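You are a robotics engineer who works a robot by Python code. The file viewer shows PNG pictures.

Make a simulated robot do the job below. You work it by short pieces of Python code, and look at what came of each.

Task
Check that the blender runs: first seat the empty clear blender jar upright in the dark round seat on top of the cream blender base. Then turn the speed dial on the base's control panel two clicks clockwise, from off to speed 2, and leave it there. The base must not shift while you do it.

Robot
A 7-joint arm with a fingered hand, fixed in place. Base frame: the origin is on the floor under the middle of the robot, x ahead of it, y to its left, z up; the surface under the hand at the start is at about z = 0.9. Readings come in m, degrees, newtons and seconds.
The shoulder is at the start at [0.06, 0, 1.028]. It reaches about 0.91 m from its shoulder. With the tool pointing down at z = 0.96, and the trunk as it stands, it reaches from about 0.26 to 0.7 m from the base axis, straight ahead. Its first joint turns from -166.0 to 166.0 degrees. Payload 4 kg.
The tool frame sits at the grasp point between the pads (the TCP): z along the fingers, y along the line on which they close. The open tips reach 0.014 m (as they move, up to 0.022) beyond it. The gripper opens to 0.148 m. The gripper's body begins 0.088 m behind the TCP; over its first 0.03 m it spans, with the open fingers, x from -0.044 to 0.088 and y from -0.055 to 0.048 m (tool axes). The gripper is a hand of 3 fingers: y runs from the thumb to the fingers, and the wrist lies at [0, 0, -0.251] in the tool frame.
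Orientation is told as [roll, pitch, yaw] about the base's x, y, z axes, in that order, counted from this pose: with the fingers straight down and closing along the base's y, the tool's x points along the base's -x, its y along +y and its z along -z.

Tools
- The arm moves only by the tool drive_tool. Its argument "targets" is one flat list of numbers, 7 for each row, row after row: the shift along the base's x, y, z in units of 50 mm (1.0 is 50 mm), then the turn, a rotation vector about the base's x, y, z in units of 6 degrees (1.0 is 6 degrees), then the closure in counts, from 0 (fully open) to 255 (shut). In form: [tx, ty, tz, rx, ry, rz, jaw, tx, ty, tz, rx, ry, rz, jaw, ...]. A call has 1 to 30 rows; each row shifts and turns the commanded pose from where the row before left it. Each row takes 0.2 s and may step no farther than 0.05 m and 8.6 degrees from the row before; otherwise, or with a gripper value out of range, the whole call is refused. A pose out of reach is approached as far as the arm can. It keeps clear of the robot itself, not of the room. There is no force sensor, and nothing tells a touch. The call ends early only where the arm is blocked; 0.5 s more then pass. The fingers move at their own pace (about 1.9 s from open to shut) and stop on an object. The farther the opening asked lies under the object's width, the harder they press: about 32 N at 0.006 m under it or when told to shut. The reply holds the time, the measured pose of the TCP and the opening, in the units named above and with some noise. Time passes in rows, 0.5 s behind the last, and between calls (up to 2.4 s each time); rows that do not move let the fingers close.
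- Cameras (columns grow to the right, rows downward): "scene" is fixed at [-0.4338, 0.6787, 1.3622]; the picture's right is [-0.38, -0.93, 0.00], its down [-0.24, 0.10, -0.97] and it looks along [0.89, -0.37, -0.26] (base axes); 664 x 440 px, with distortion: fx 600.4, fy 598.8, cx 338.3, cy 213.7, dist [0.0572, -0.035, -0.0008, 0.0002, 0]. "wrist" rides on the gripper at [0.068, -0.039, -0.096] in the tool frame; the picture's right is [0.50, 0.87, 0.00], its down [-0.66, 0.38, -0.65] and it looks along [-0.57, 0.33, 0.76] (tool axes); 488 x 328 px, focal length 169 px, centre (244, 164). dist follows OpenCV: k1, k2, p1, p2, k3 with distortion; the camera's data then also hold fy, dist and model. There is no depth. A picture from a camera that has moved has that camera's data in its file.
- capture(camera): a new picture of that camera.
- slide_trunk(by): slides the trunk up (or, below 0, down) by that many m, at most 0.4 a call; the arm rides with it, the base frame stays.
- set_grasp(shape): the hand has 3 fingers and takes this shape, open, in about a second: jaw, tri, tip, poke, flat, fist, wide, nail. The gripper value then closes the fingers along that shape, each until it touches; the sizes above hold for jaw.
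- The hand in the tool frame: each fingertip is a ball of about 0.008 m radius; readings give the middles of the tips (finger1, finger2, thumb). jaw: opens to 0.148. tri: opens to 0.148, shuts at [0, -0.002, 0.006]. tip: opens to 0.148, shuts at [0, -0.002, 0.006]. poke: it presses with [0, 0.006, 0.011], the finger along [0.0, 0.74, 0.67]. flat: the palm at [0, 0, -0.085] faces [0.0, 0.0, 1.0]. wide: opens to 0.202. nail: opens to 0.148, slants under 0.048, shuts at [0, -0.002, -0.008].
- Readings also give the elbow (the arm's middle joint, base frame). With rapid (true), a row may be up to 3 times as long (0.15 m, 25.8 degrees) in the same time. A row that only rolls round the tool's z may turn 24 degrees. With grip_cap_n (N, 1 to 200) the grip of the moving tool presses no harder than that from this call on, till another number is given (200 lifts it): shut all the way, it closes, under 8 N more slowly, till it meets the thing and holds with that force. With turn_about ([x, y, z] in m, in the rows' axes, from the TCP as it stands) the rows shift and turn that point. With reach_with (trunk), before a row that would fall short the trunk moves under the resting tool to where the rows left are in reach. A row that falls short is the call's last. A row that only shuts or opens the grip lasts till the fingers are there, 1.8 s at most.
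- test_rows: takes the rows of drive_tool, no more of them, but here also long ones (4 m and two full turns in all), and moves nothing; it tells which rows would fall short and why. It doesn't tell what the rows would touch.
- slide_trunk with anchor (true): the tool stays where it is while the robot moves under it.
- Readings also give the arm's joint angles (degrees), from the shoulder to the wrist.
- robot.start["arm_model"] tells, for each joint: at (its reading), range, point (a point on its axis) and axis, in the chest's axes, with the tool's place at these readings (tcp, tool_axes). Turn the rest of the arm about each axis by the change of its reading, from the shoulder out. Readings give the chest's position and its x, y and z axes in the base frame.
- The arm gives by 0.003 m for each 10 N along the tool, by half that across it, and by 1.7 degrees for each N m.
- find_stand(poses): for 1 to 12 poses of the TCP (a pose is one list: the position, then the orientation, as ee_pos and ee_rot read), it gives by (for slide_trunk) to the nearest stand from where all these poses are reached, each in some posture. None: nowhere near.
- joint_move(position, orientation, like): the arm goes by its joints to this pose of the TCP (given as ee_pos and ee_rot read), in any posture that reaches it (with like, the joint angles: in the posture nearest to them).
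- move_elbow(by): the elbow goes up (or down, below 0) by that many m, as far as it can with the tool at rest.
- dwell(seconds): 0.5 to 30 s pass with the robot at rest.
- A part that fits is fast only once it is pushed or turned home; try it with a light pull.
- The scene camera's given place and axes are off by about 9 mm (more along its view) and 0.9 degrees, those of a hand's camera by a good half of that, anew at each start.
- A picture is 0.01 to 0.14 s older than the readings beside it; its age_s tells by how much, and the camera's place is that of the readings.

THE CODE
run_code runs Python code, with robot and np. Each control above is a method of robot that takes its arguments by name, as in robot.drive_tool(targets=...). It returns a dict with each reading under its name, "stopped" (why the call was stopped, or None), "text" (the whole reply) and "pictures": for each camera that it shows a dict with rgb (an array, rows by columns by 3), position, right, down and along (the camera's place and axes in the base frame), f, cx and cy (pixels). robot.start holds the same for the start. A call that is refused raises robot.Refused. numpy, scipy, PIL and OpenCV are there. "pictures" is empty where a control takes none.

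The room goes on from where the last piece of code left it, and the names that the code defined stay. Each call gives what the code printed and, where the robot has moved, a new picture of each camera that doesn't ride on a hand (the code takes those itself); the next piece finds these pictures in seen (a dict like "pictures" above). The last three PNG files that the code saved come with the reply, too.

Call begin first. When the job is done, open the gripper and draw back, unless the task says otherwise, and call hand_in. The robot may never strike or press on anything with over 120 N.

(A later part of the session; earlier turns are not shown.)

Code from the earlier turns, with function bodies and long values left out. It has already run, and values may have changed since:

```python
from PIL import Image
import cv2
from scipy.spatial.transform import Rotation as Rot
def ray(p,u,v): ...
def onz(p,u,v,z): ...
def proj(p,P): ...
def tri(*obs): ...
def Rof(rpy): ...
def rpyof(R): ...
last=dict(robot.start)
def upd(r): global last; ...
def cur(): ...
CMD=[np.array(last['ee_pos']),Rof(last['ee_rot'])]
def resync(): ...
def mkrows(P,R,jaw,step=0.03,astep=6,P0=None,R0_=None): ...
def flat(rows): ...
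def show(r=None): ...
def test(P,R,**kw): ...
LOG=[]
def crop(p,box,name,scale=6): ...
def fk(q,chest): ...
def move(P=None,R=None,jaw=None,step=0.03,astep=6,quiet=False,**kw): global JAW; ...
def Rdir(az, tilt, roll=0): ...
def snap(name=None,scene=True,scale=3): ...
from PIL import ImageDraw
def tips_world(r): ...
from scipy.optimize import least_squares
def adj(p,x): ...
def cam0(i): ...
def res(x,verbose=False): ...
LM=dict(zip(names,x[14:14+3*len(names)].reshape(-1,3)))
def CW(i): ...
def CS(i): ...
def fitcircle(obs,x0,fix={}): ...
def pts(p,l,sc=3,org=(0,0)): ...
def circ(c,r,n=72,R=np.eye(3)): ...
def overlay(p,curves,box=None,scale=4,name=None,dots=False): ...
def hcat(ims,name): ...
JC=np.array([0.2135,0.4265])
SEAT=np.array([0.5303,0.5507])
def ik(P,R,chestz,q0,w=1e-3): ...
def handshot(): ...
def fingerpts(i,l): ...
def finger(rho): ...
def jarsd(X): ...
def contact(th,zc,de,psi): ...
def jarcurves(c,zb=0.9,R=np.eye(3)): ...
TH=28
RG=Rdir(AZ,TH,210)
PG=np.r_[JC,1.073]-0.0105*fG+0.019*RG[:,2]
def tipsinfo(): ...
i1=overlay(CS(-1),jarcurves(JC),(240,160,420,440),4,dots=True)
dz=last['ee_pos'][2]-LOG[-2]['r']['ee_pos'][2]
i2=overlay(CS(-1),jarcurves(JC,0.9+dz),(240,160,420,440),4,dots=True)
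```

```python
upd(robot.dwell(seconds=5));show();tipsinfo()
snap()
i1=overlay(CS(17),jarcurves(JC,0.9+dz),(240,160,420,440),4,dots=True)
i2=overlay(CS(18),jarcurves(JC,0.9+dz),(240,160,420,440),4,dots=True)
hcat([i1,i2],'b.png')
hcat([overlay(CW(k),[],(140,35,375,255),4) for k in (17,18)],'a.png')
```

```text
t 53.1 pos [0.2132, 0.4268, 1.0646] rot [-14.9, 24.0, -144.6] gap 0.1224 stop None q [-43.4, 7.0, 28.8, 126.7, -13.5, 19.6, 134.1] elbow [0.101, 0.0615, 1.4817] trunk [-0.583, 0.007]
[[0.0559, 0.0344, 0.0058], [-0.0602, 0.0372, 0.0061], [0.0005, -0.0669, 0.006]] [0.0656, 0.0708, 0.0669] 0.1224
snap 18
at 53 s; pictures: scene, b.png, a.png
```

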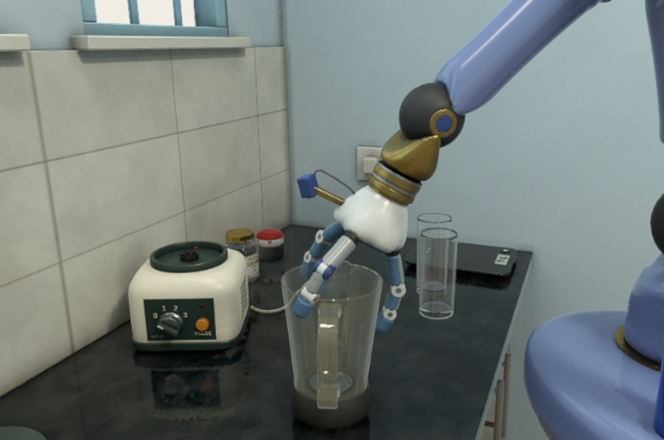

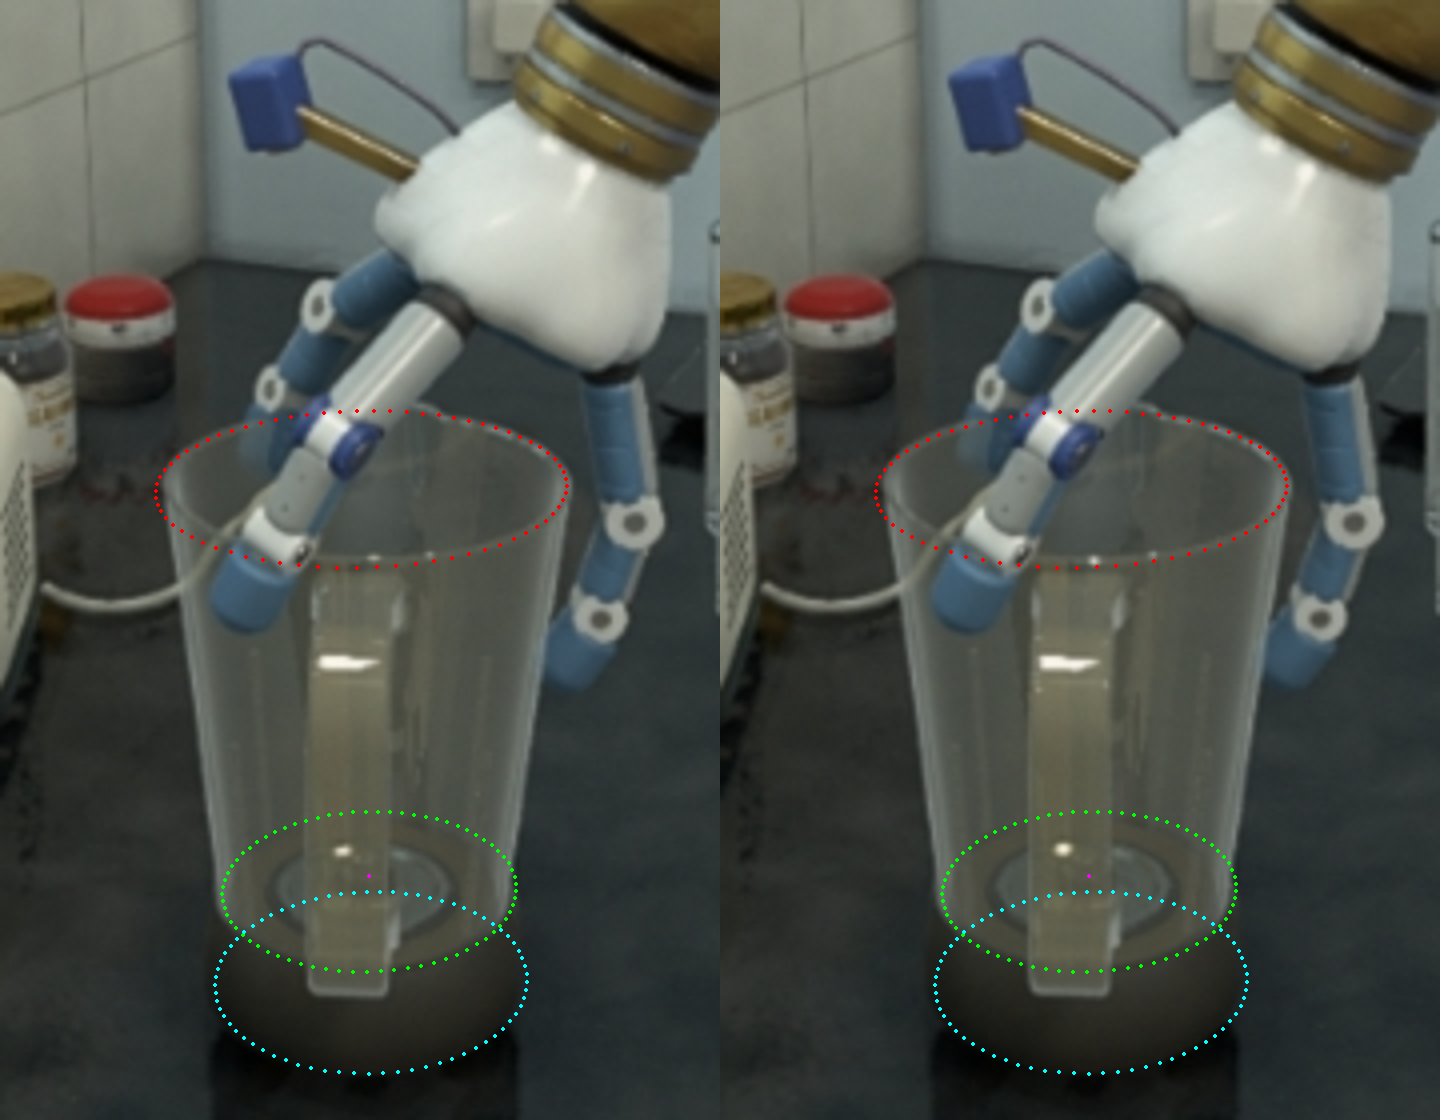

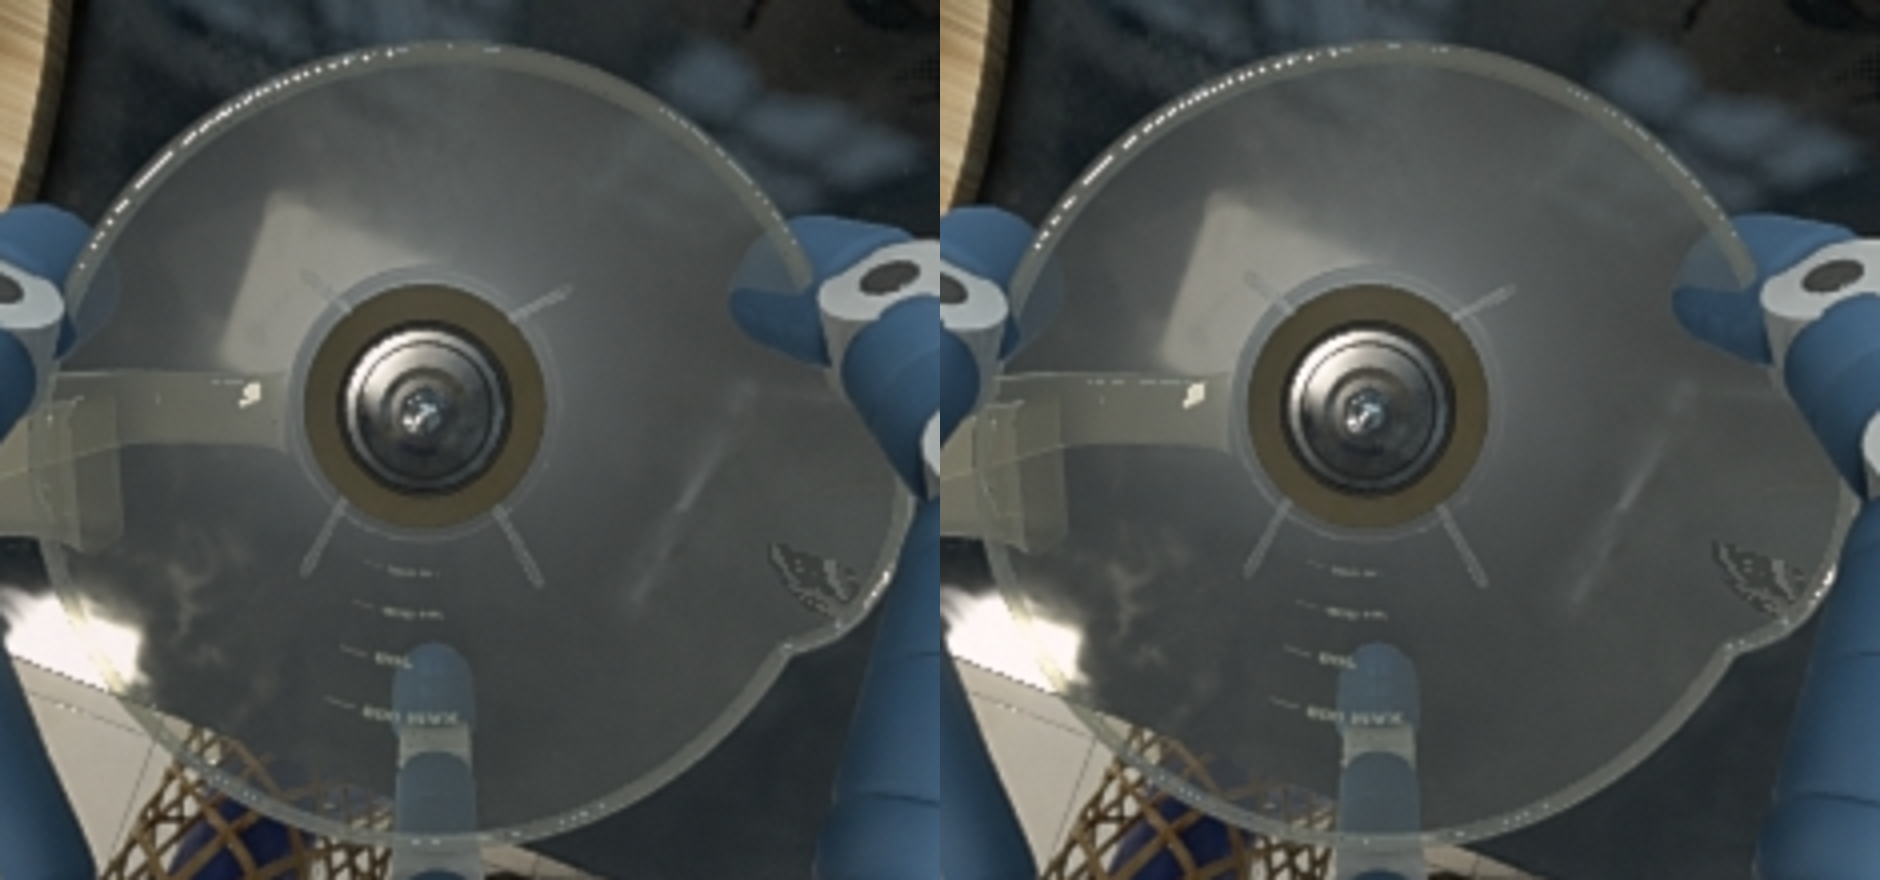

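```python
from scipy import ndimage as ndi
def disc(i):
    im=LOG[i]['w']['rgb'].astype(float);sub=im[95:185,200:292]
    y=(sub[...,0]+sub[...,1])/2-sub[...,2]
    yy=cv2.resize(y,None,fx=4,fy=4,interpolation=cv2.INTER_CUBIC);yy=ndi.gaussian_filter(yy,2)
    m=yy>np.percentile(yy,92)*0.6
    lab,n=ndi.label(m);k=np.argmax(ndi.sum(m,lab,range(1,n+1)))+1
    mm=ndi.binary_fill_holes(lab==k);mm=ndi.binary_opening(mm,iterations=40)
    c=max(cv2.findContours(mm.astype(np.uint8),cv2.RETR_EXTERNAL,cv2.CHAIN_APPROX_NONE)[0],key=len)[:,0]
    return (c[::12]+0.5)/4+[200,95]
def rimpts(i,guess):
    p=LOG[i]['w'];g=ndi.gaussian_filter(p['rgb'].astype(float).mean(2),0.6);c=guess.mean(0);out=[]
    for q in guess:
        d=(q-c)/np.linalg.norm(q-c);a=np.degrees(np.arctan2(d[1],d[0]))
        if not(-135<a<-40 or 38<a<62 or 108<a<118):continue
        s=np.arange(-7,7,0.1);P=q+s[:,None]*d-0.5;v=ndi.map_coordinates(g,[P[:,1],P[:,0]],order=1);k=np.argmin(np.gradient(v));out.append(q+s[k]*d)
    return np.array(out)
def campose(i):
    p=CW(i);return np.array(p['position']),np.stack([p['right'],p['down'],p['along']],1)
def fitjar(i,b0,n0,free=None):
    p=CW(i);D=disc(i)
    R=Rot.align_vectors([n0],[[0,0,1]])[0].as_matrix()
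    G=rimpts(i,proj(p,circ(b0+R@[0,0,0.173],0.063,120,R)))
    def f(x):
        b=x[:3];n=np.array([x[3],x[4],1.]);n/=np.linalg.norm(n);out=[]
        rr,rd,hd=(x[5:8] if free else JP)
        for Q,h,r in((G,0.173,rr),(D,hd,rd)):
            for u,v in Q:
                o,d=ray(p,u,v);c=b+n*h;X=o+d*((c-o)@n)/(d@n);out.append((np.linalg.norm(X-c)-r)*1000)
        if free: out+=[x[3]*1e4,x[4]*1e4,(x[2]-0.9)*1e4,(x[7]-0.033)*1e4]
        return np.array(out)
    x0=np.r_[b0,n0[:2]/n0[2]]
    if free:x0=np.r_[x0,0.063,0.04,0.033]
    s=least_squares(f,x0,loss='soft_l1',f_scale=0.4,x_scale=0.01)
    return s.x,np.std(s.fun),G,D
up=np.array([0,0,1.])
x14,e,G,D=fitjar(14,np.r_[JC-0.002,0.9],up,True);print(x14,e);JP=x14[5:8]
for i,dz_ in((14,0),(15,0),(16,0),(17,.014),(18,.014)):
    x,e,G,D=fitjar(i,np.r_[JC-0.002,0.9+dz_],up);print(i,x[:3],np.degrees(x[3:5]),e)
im=overlay(CW(18),[],(140,35,375,255),4);d=ImageDraw.Draw(im)
for u,v in (np.r_[G,D]-[140,35])*4:d.ellipse((u-2,v-2,u+2,v+2),fill='red')
im.save('a.png')
```

```text
[ 0.213   0.4229  0.9     0.     -0.      0.0643  0.0422  0.033 ] 0.39865475384770777
14 [0.2128 0.4232 0.9   ] [ 0.1789 -0.2252] 0.3636931579298874
15 [0.2141 0.4244 0.8997] [ 0.073 -0.379] 0.34990784481554216
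16 [0.2147 0.4238 0.9002] [ 0.1715 -0.991 ] 0.3521028369135112
17 [0.2157 0.4262 0.9125] [ 0.0796 -1.8375] 0.3592786042024584
18 [0.2169 0.4255 0.9123] [-0.1886 -1.6324] 0.35281277241058195
at 53 s; pictures: a.png
```

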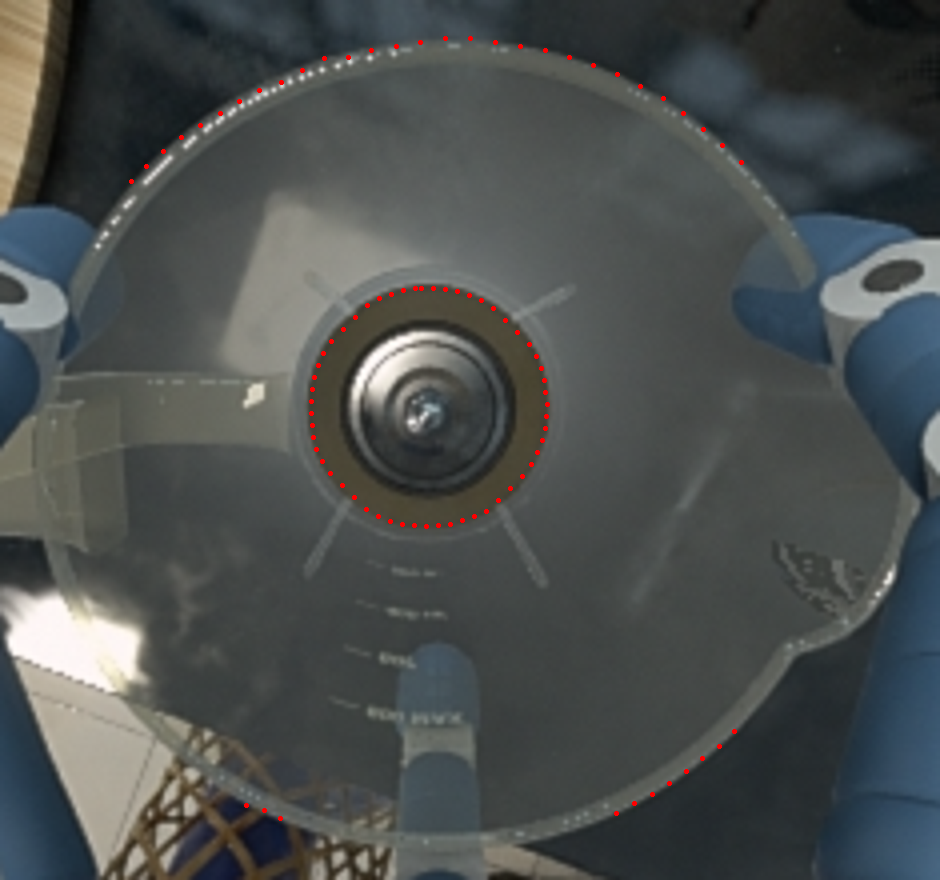

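```python
def toolpose_from_cam(i):
    # tool pose that goes with the wrist picture's reading
    p=LOG[i]['w'];C=np.stack([p['right'],p['down'],p['along']],1);R=C@CT.T
    return np.array(p['position'])-R@ct,R
Cs=[];cs=[]
for L in LOG[7:]:
    R=Rof(L['r']['ee_rot']);p=L['w'];Cs.append(R.T@np.stack([p['right'],p['down'],p['along']],1));cs.append(R.T@(p['position']-np.array(L['r']['ee_pos'])))
CT=Rot.from_matrix(Cs).mean().as_matrix();ct=np.mean(cs,0);print(CT,ct,np.std(cs,0))
def inhand(i,x):
    P,R=toolpose_from_cam(i);n=np.array([x[3],x[4],1.]);n/=np.linalg.norm(n)
    return R.T@(x[:3]-P),R.T@n
bt,nt=inhand(18,x);print(bt,nt)
def posefor(b,az,lean=0):
    R=Rdir(az,TH,210);Rc=Rot.align_vectors([up],[R@nt])[0].as_matrix();R=Rc@R
    a=np.radians(az);R=Rot.from_rotvec(np.array([np.sin(a),-np.cos(a),0])*np.radians(lean)).as_matrix()@R
    return np.array(b)-R@bt,R
q0=np.array([-50,50,0,30,0,60,120.])
for z,lean in((1.027,0),(1.04,0),(1.05,0),(1.05,1),(1.055,2),(1.06,2),(1.06,3)):
    P,R=posefor(np.r_[SEAT,z],49.5,lean);print(z,lean,P,np.degrees(np.arccos(-R[2,2])),ik(P,R,1.154,q0))
move(CMD[0]+[0,0,0.03],step=0.008,quiet=True)
P,R=posefor([0.23,0.43,1.07],66,0)
move(P,R,step=0.012,astep=1);tipsinfo()
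upd(robot.slide_trunk(by=0.006,anchor=True));show()
P,R=posefor(np.r_[SEAT,1.06],49.5,2.5);print(test(P,R))
snap()
```

```text
[[ 0.501  -0.6548 -0.5659]
 [ 0.8654  0.3799  0.3267]
 [ 0.0011 -0.6534  0.757 ]] [ 0.0687 -0.0387 -0.097 ] [0.0007 0.0014 0.0007]
[-0.0595  0.0371  0.1348] [ 0.3889 -0.2164 -0.8955]
1.027 0 [0.5294 0.5551 1.1789] 26.42496156439081 (array([-50.0221,  60.6057,  -0.3326,  15.025 ,  -0.2742,  77.9487,
       120.3284]), np.float64(2.4116133405219665e-05), np.float64(0.0039038418323789964))
1.04 0 [0.5294 0.5551 1.1919] 26.42496156439081 (array([-50.1402,  60.7531,  -1.3982,  12.6434,   0.7552,  79.7302,
       120.1966]), np.float64(0.002878978756207627), np.float64(0.4585318300225854))
1.05 0 [0.5294 0.5551 1.2019] 26.42496156439081 (array([-50.25  ,  59.9837,  -2.323 ,  12.6325,   1.6396,  80.1416,
       120.0897]), np.float64(0.005225133485842002), np.float64(0.8325136666262423))
1.05 1 [0.5277 0.553  1.2019] 27.424866392461837 (array([-50.0787,  59.8744,  -0.8224,  12.6722,   0.1898,  79.8416,
       120.2629]), np.float64(0.0012269316859898516), np.float64(0.19548326516341202))
1.055 2 [0.526  0.551  1.2069] 28.424777414763327 (array([-50.0606,  54.3938,  -0.3469,  22.9042,  -0.3014,  74.2848,
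       120.352 ]), np.float64(3.185113334218161e-06), np.float64(0.0005599705391208079))
1.06 2 [0.526  0.551  1.2119] 28.424777414763327 (array([-50.0424,  56.6468,  -0.3398,  17.5045,  -0.2945,  77.4304,
       120.3327]), np.float64(9.981194770982333e-06), np.float64(0.0016542269683259556))
1.06 3 [0.5243 0.549  1.2118] 29.42469399644571 (array([-50.0927,  50.5932,  -0.3647,  29.7282,  -0.3177,  70.2622,
       120.3809]), np.float64(6.777497134099775e-07), np.float64(0.00014552537711307235))
t 56.9 pos [0.2263, 0.4349, 1.2227] rot [-13.7, 23.0, -146.4] gap 0.1224 stop None q [-39.4, -1.4, 30.2, 104.6, -1.6, 50.1, 124.1] elbow [0.0669, 0.0299, 1.4887] trunk [-0.583, 0.007]
[[0.0559, 0.0344, 0.0058], [-0.0607, 0.037, 0.0068], [0.0005, -0.0669, 0.006]] [0.0656, 0.0711, 0.0669] 0.1224
t 57.5 pos [0.2265, 0.4347, 1.2222] rot [-13.6, 23.0, -146.4] gap 0.1224 stop None q [-43.1, -1.1, 26.7, 105.1, -2.0, 49.4, 124.5] elbow [0.0696, 0.033, 1.4921] trunk [-0.589, 0.001]
every row is in reach
fingertips at the last pose, as now bent (base frame): [[0.586, 0.536, 1.222], [0.486, 0.504, 1.172], [0.5, 0.612, 1.223]]
snap 19
at 58 s; pictures: scene
```

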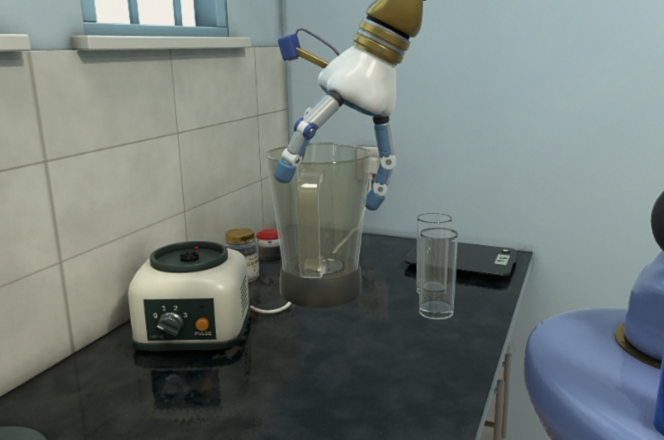

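```python
P,R=posefor(np.r_[SEAT-0.08*np.array([0.72,0.69]),1.07],50,1.0)
move(P,R,step=0.015,astep=1.2);upd(robot.dwell(seconds=0.5));show();tipsinfo()
snap()
def seatcurves(): return [circ(np.r_[SEAT,1.039],0.058),circ(np.r_[SEAT,1.027],0.062),circ(np.r_[SEAT,1.027],0.055)]
def measure(i=-1,box=(130,100,330,300)):
    global bt,nt
    i=i%len(LOG);P,R=toolpose_from_cam(i);x,e,_,_=fitjar(i,P+R@bt,R@nt)
    print('jar bottom',x[:3],'tilt',np.degrees(x[3:5]),'err',round(e,2),'rel seat',x[:2]-SEAT)
    b2,n2=inhand(i,x);print('inhand',b2,n2);bt,nt=b2,n2
    n=R@nt;Rj=Rot.align_vectors([n],[up])[0].as_matrix()
    cv=jarcurves(x[:2],x[2],Rj)+seatcurves()
    overlay(CS(i),cv,box,6,'b.png',dots=True);overlay(CW(i),cv,(120,20,380,260),5,'a.png',dots=True)
    return x
x=measure()
```

```text
t 61.4 pos [0.4672, 0.5012, 1.2213] rot [-13.9, 23.6, -162.5] gap 0.1219 stop None q [-41.6, 31.9, 17.1, 61.2, -12.8, 61.2, 127.3] elbow [0.2071, 0.1483, 1.4184] trunk [-0.589, 0.001]
t 61.9 pos [0.4668, 0.4996, 1.2211] rot [-13.9, 23.6, -162.6] gap 0.1218 stop None q [-41.5, 31.9, 17.1, 61.2, -12.8, 61.1, 127.2] elbow [0.2071, 0.1483, 1.4184] trunk [-0.589, 0.001]
[[0.0559, 0.0344, 0.0058], [-0.0598, 0.0379, 0.0063], [-0.0003, -0.0659, 0.0063]] [0.0656, 0.0708, 0.0659] 0.1218
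snap 20
jar bottom [0.472  0.498  1.0683] tilt [-1.2564 -1.6495] err 0.96 rel seat [-0.0583 -0.0527]
inhand [-0.0574  0.0359  0.1364] [ 0.3743 -0.2018 -0.9051]
at 62 s; pictures: scene, b.png, a.png
```

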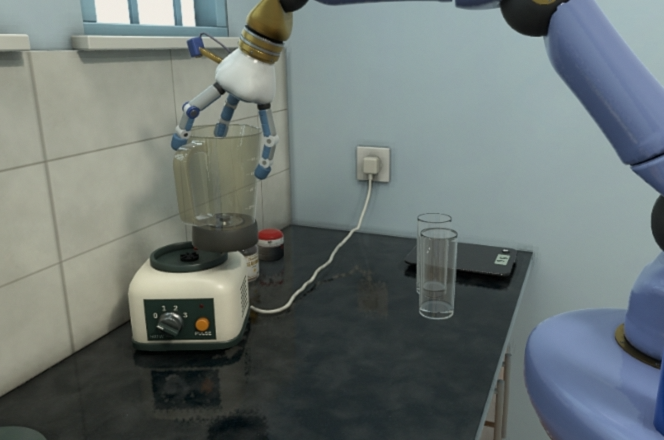

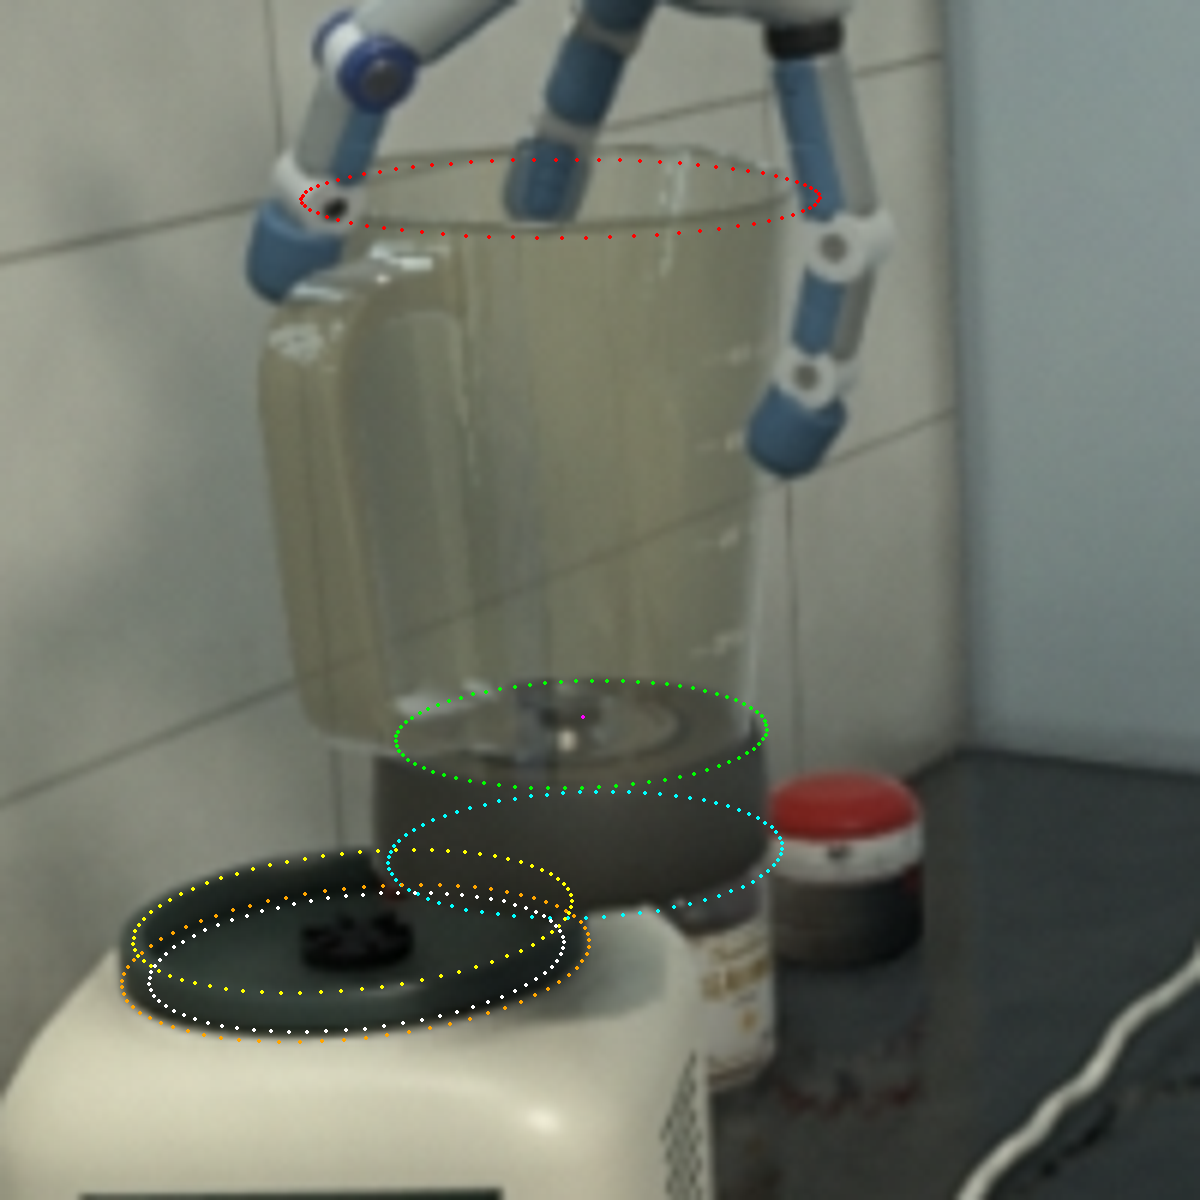

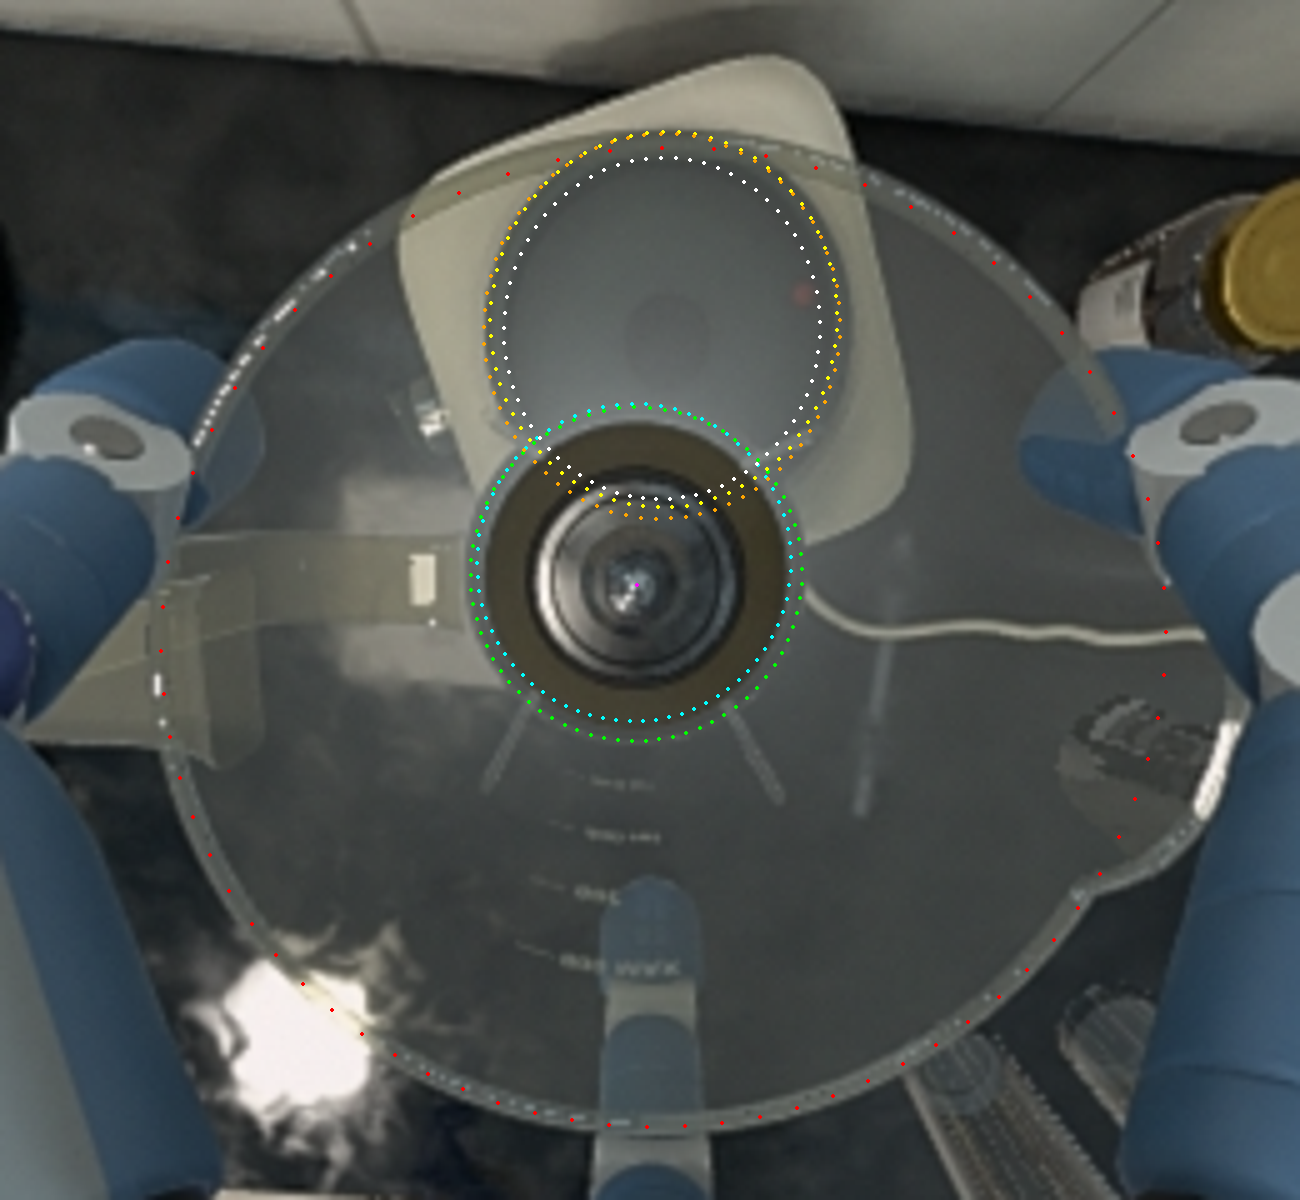

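```python
def rimpts(i,guess):
    p=LOG[i]['w'];g=ndi.gaussian_filter(p['rgb'].astype(float).mean(2),0.6);c=guess.mean(0);out=[]
    for q in guess:
        d=(q-c)/np.linalg.norm(q-c);a=np.degrees(np.arctan2(d[1],d[0]))
        if not(-145<a<-124 or -58<a<-35 or 38<a<62 or 104<a<116 or 145<a<165):continue
        s=np.arange(-5,6,0.1);P=q+s[:,None]*d-0.5;v=ndi.map_coordinates(g,[P[:,1],P[:,0]],order=1);k=np.argmin(np.gradient(v));out.append(q+s[k]*d)
    return np.array(out)
for i,b in((14,[.213,.423,.9]),(18,[.217,.4255,.912])):
    x,e,_,_=fitjar(i,np.array(b),up);print(i,x[:3],np.degrees(x[3:5]),e,inhand(i,x))
bt,nt=inhand(18,x)
P,R=toolpose_from_cam(20);x,e,_,_=fitjar(20,P+R@bt,R@nt);print(x[:3],np.degrees(x[3:5]),e,inhand(20,x))
bt,nt=inhand(20,x)
print('coup',onz(CW(20),120+668/5,20+335/5,1.0325)-LM['coup'],'pin',onz(CW(20),120+804/5,20+294/5,1.032)-LM['pin'])
im=LOG[20]['w']['rgb'][40:130,205:305].astype(float);im=np.clip((im-55)*4,0,255).astype(np.uint8)
Image.fromarray(im).resize((1000,900),Image.BICUBIC).save('a.png')
```

```text
14 [0.2128 0.4233 0.8999] [ 0.2118 -0.3005] 0.8768044024730156 (array([-0.0633,  0.0379,  0.1355]), array([ 0.4046, -0.2301, -0.885 ]))
18 [0.2169 0.4255 0.9122] [-0.2056 -1.671 ] 0.7957622482396777 (array([-0.0595,  0.0371,  0.1348]), array([ 0.3883, -0.2161, -0.8959]))
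[0.4721 0.498  1.0684] [-1.4117 -1.6014] 0.4693979329928368 (array([-0.0573,  0.036 ,  0.1363]), array([ 0.3722, -0.2035, -0.9056]))
coup [ 0.0009 -0.0016 -0.    ] pin [-0.0004 -0.0032 -0.    ]
at 62 s; pictures: a.png
```

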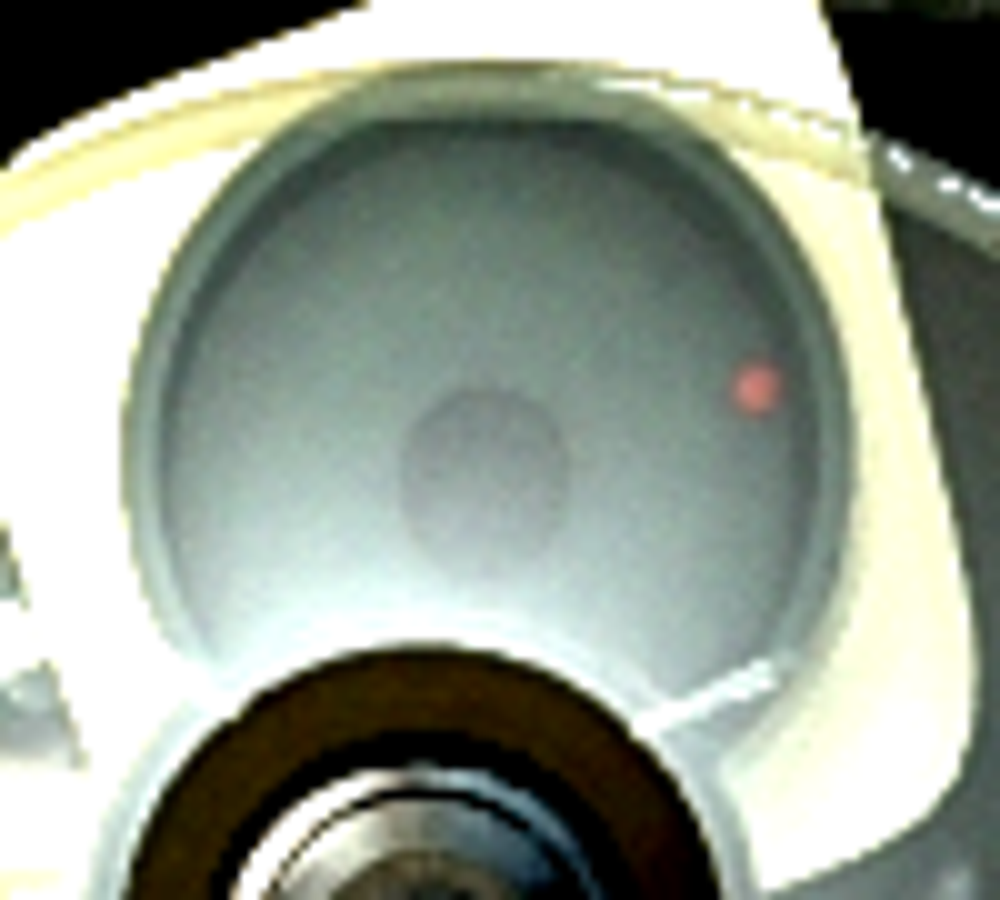

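```python
SW=SEAT+[0.0002,-0.003]
off=np.array(last['ee_pos'])-CMD[0];print('offset',off,np.degrees(Rot.from_matrix(Rof(last['ee_rot'])@CMD[1].T).as_rotvec()))
q0=np.array(last['joint angles'])
for z,lean in((1.027,1),(1.027,1.5),(1.04,2),(1.055,3),(1.055,3.5)):
    P,R=posefor(np.r_[SW,z],49.5,lean);print(z,lean,P,np.degrees(np.arccos(-R[2,2])),ik(P,R,1.154,np.array([-50,50,0,30,0,60,120.])))
P,R=posefor(np.r_[SW,1.056],49.5,3.5)
t=test(P-off*0.5,R);print(t)
if 'every row' in t:
    move(P-off*0.5,R,step=0.01,astep=1);upd(robot.dwell(seconds=0.5));show();tipsinfo()
    snap();x=measure(box=(110,110,280,300))
```

```text
offset [-0.0033  0.0018 -0.0008] [-0.2772  0.0446  0.185 ]
1.027 1 [0.5279 0.5508 1.1791] 26.099968516764196 (array([-49.9688,  56.7794,  -0.3868,  22.4903,  -0.3472,  74.6406,
       120.2187]), np.float64(3.6718235386094806e-06), np.float64(0.000638732270108562))
1.027 1.5 [0.5271 0.5498 1.1791] 26.59987078343749 (array([-49.9926,  54.1147,  -0.3989,  27.8673,  -0.3576,  71.4288,
       120.2436]), np.float64(1.2995986504464327e-06), np.float64(0.0002490377836110128))
1.04 2 [0.5262 0.5488 1.1921] 27.09977639789271 (array([-49.9867,  54.1582,  -0.3959,  25.5898,  -0.358 ,  73.1626,
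       120.2304]), np.float64(2.0127191403006118e-06), np.float64(0.00036912831713720683))
1.055 3 [0.5245 0.5468 1.2071] 28.099596952104196 (array([-49.9973,  52.3779,  -0.4014,  26.6602,  -0.3667,  72.8727,
       120.2338]), np.float64(1.5659517326275072e-06), np.float64(0.00029688701559020726))
1.055 3.5 [0.5236 0.5458 1.207 ] 28.599511564166928 (array([-50.0178,  50.293 ,  -0.4123,  30.8507,  -0.3773,  70.2674,
       120.2561]), np.float64(5.010499722925555e-07), np.float64(0.00011700547840689114))
every row is in reach
fingertips at the last pose, as now bent (base frame): [[0.585, 0.532, 1.219], [0.486, 0.498, 1.17], [0.5, 0.607, 1.219]]
t 64.1 pos [0.5239, 0.5451, 1.2098] rot [-14.5, 24.5, -163.4] gap 0.1215 stop None q [-45.9, 51.6, 15.5, 27.9, -14.6, 73.0, 123.5] elbow [0.2535, 0.2131, 1.3318] trunk [-0.589, 0.001]
t 64.6 pos [0.5242, 0.5455, 1.2095] rot [-14.5, 24.5, -163.4] gap 0.1215 stop None q [-45.9, 51.6, 15.5, 28.0, -14.6, 73.0, 123.5] elbow [0.2541, 0.2128, 1.3362] trunk [-0.589, 0.001]
[[0.0559, 0.0344, 0.0058], [-0.0598, 0.0379, 0.0063], [-0.0003, -0.0659, 0.0063]] [0.0656, 0.0708, 0.0659] 0.1215
snap 21
Traceback (most recent call last):
  File "code26", line 11, in <module>
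    snap();x=measure(box=(110,110,280,300))
             ~~~~~~~^^^^^^^^^^^^^^^^^^^^^^^
  File "code24", line 8, in measure
    i=i%len(LOG);P,R=toolpose_from_cam(i);x,e,_,_=fitjar(i,P+R@bt,R@nt)
                                                  ~~~~~~^^^^^^^^^^^^^^^
  File "code22", line 22, in fitjar
    p=CW(i);D=disc(i)
              ~~~~^^^
  File "code22", line 10, in disc
    c=max(cv2.findContours(mm.astype(np.uint8),cv2.RETR_EXTERNAL,cv2.CHAIN_APPROX_NONE)[0],key=len)[:,0]
      ~~~^^^^^^^^^^^^^^^^^^^^^^^^^^^^^^^^^^^^^^^^^^^^^^^^^^^^^^^^^^^^^^^^^^^^^^^^^^^^^^^^^^^^^^^^^^
ValueError: max() iterable argument is empty
at 65 s; pictures: scene
```

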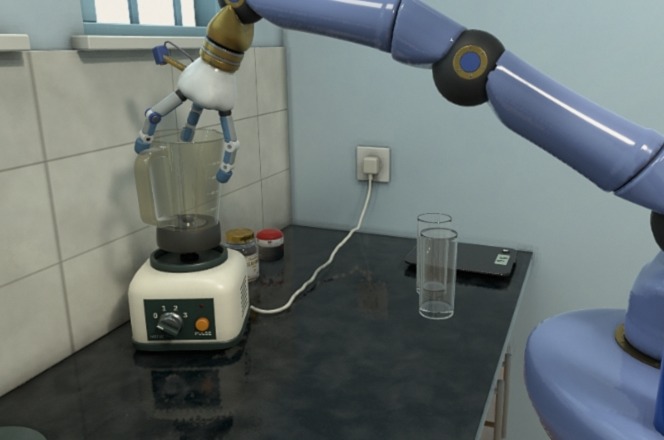

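```python
def disc(i):
    g=ndi.gaussian_filter(LOG[i]['w']['rgb'].astype(float)[...,2],0.5);c=np.array([247.3,136.3]);out=[]
    for a in np.linspace(0,2*np.pi,48,endpoint=False):
        d=np.array([np.cos(a),np.sin(a)]);s=np.arange(26,35,0.1);P=c+s[:,None]*d-0.5
        v=ndi.map_coordinates(g,[P[:,1],P[:,0]],order=3);out.append(c+s[np.argmax(np.gradient(v))]*d)
    return np.array(out)
xx,e,_,_=fitjar(14,np.r_[JC-0.002,0.9],up,True);print(xx,e);JP[1]=xx[6]
x=measure(box=(110,110,280,300))
im=LOG[-1]['w']['rgb'][70:200,182:312].astype(float);im=np.clip((im-45)*3,0,255).astype(np.uint8)
p=dict(CW(-1));p['rgb']=np.clip((p['rgb'].astype(float)-45)*3,0,255).astype(np.uint8)
overlay(p,[circ(np.r_[SW,1.035],0.062)],(182,70,312,200),8,'c.png',dots=True)
```

```text
[ 0.2129  0.423   0.9     0.     -0.      0.0643  0.0434  0.033 ] 1.0286659809230525
jar bottom [0.5277 0.5462 1.0573] tilt [-1.7831 -2.1768] err 1.88 rel seat [-0.0026 -0.0045]
inhand [-0.058   0.0363  0.136 ] [ 0.3785 -0.2061 -0.9024]
at 65 s; pictures: b.png, a.png, c.png
```

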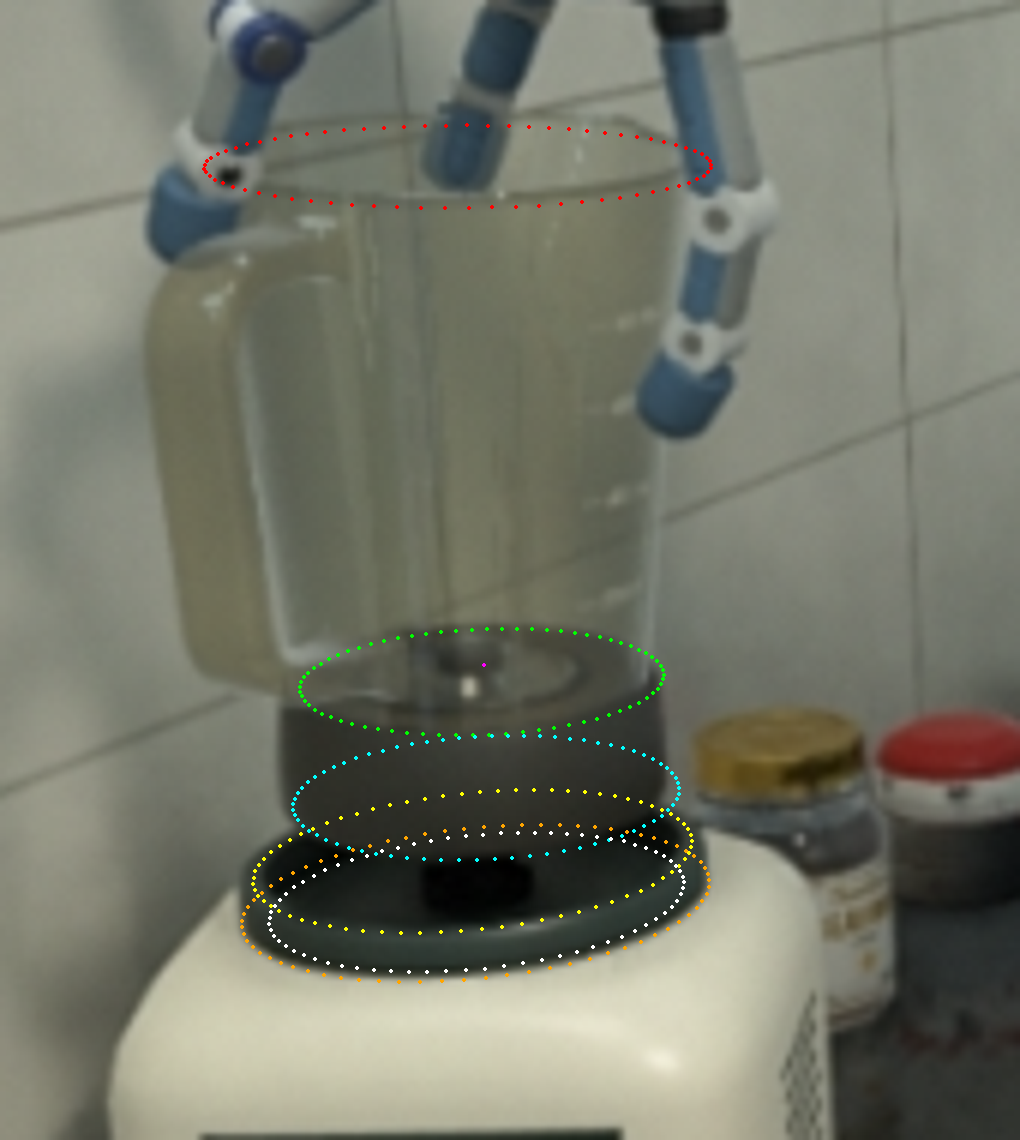

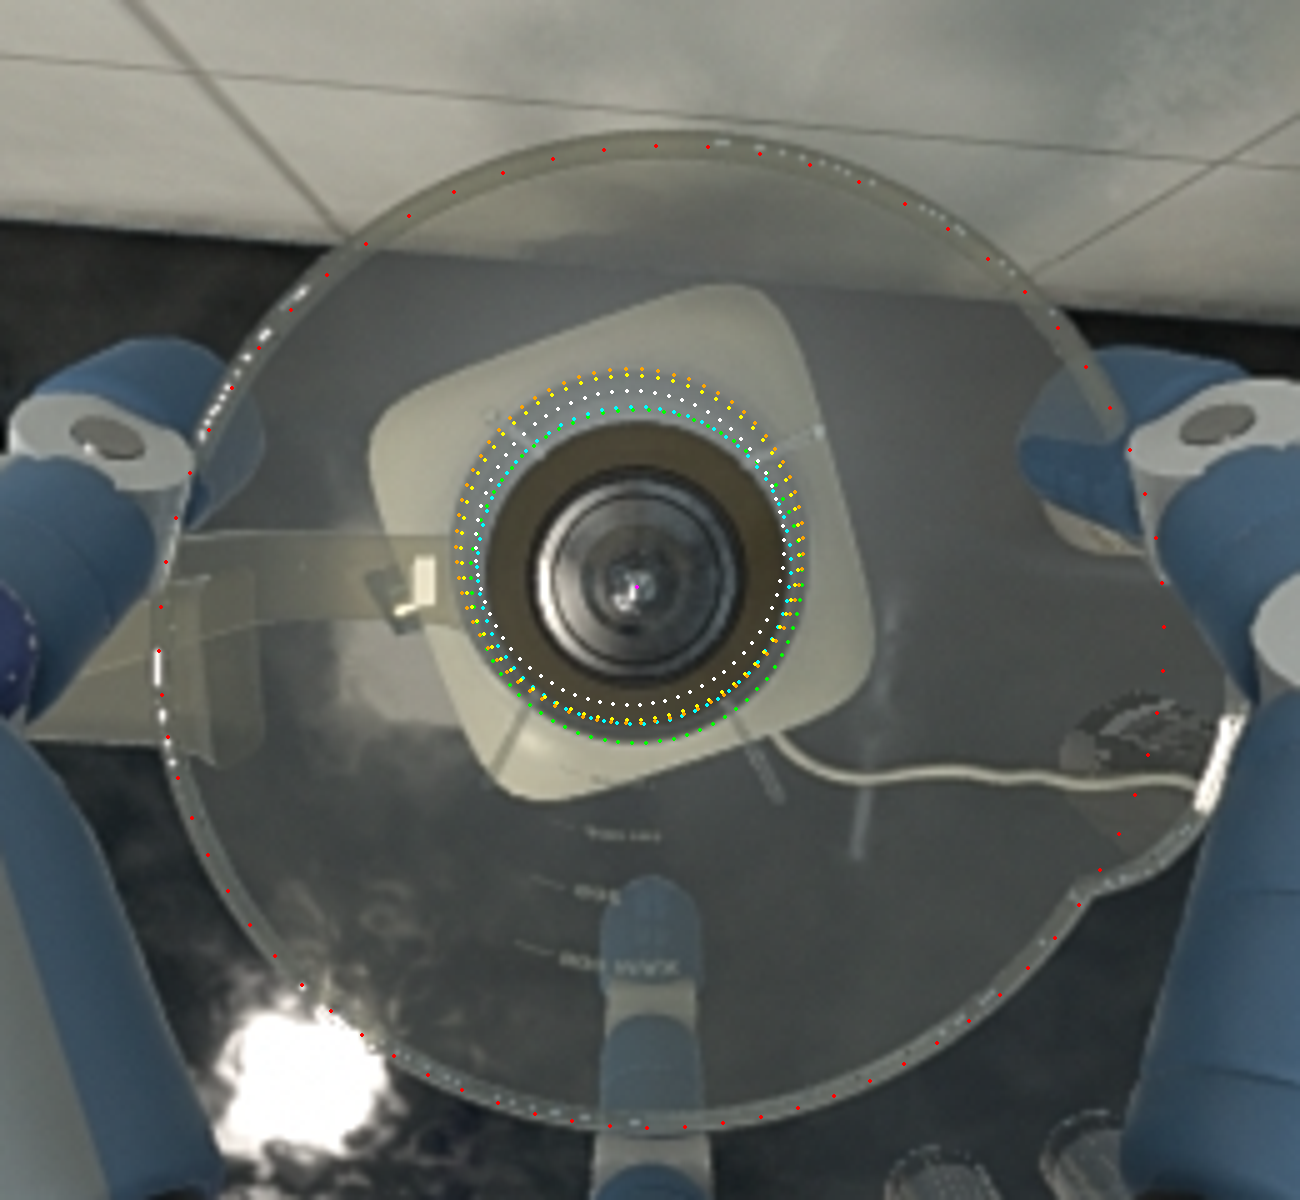

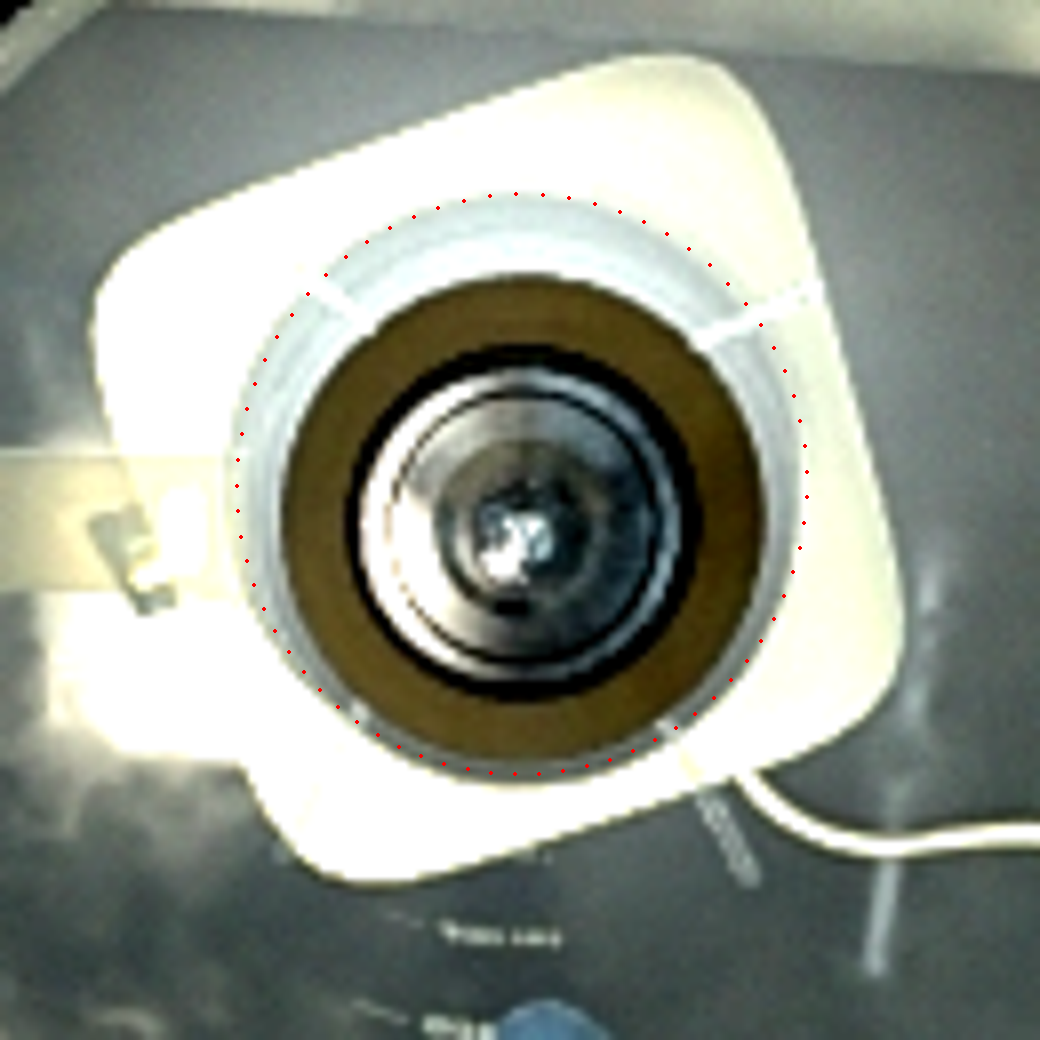

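```python
bt=np.array([-0.0576,0.0361,0.1362]);nt=np.array([0.3745,-0.2045,-0.9044]);nt/=np.linalg.norm(nt)
def goto(P,R,**kw):
    # moves by the difference between the wanted and the measured pose
    Pm,Rm=cur();return move(CMD[0]+(P-Pm),R@Rm.T@CMD[1],**kw)
def jarnow():
    Pm,Rm=cur();n=Rm@nt;print('jar bottom',Pm+Rm@bt,'rel SW',(Pm+Rm@bt)[:2]-SW,'tilt',np.degrees(n[:2]))
jarnow()
P,R=posefor(np.r_[SW,1.042],49.5,1.8)
goto(P,R,step=0.003,astep=0.3);upd(robot.dwell(seconds=0.5));show();jarnow();tipsinfo()
snap()
Pm,Rm=cur();b=Pm+Rm@bt;Rj=Rot.align_vectors([Rm@nt],[up])[0].as_matrix()
overlay(CS(-1),[],(130,190,260,300),9,'b.png',dots=True)
p=dict(CW(-1));p['rgb']=np.clip((p['rgb'].astype(float)-45)*2,0,255).astype(np.uint8)
overlay(p,[circ(np.r_[SW,1.035],0.062),circ(b+Rj@[0,0,0.033],0.0434,R=Rj)],(182,70,312,200),8,'c.png',dots=True)
```

```text
jar bottom [0.5302 0.5464 1.0574] rel SW [-0.0003 -0.0013] tilt [-1.9257 -2.2755]
t 66.2 pos [0.5279, 0.5508, 1.1929] rot [-14.0, 23.8, -163.4] gap 0.1217 stop None q [-46.3, 54.3, 15.5, 25.8, -15.1, 73.2, 123.6] elbow [0.2536, 0.2194, 1.321] trunk [-0.589, 0.001]
t 66.7 pos [0.5279, 0.551, 1.1926] rot [-13.9, 23.8, -163.3] gap 0.1216 stop None q [-46.3, 54.3, 15.5, 25.9, -15.1, 73.2, 123.6] elbow [0.2536, 0.2194, 1.321] trunk [-0.589, 0.001]
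jar bottom [0.5325 0.55   1.0405] rel SW [0.002  0.0023] tilt [-1.4173 -1.5468]
[[0.0554, 0.035, 0.0063], [-0.0598, 0.0379, 0.0063], [-0.0003, -0.0659, 0.0063]] [0.0655, 0.0708, 0.0659] 0.1216
snap 22
at 67 s; pictures: scene, b.png, c.png
```

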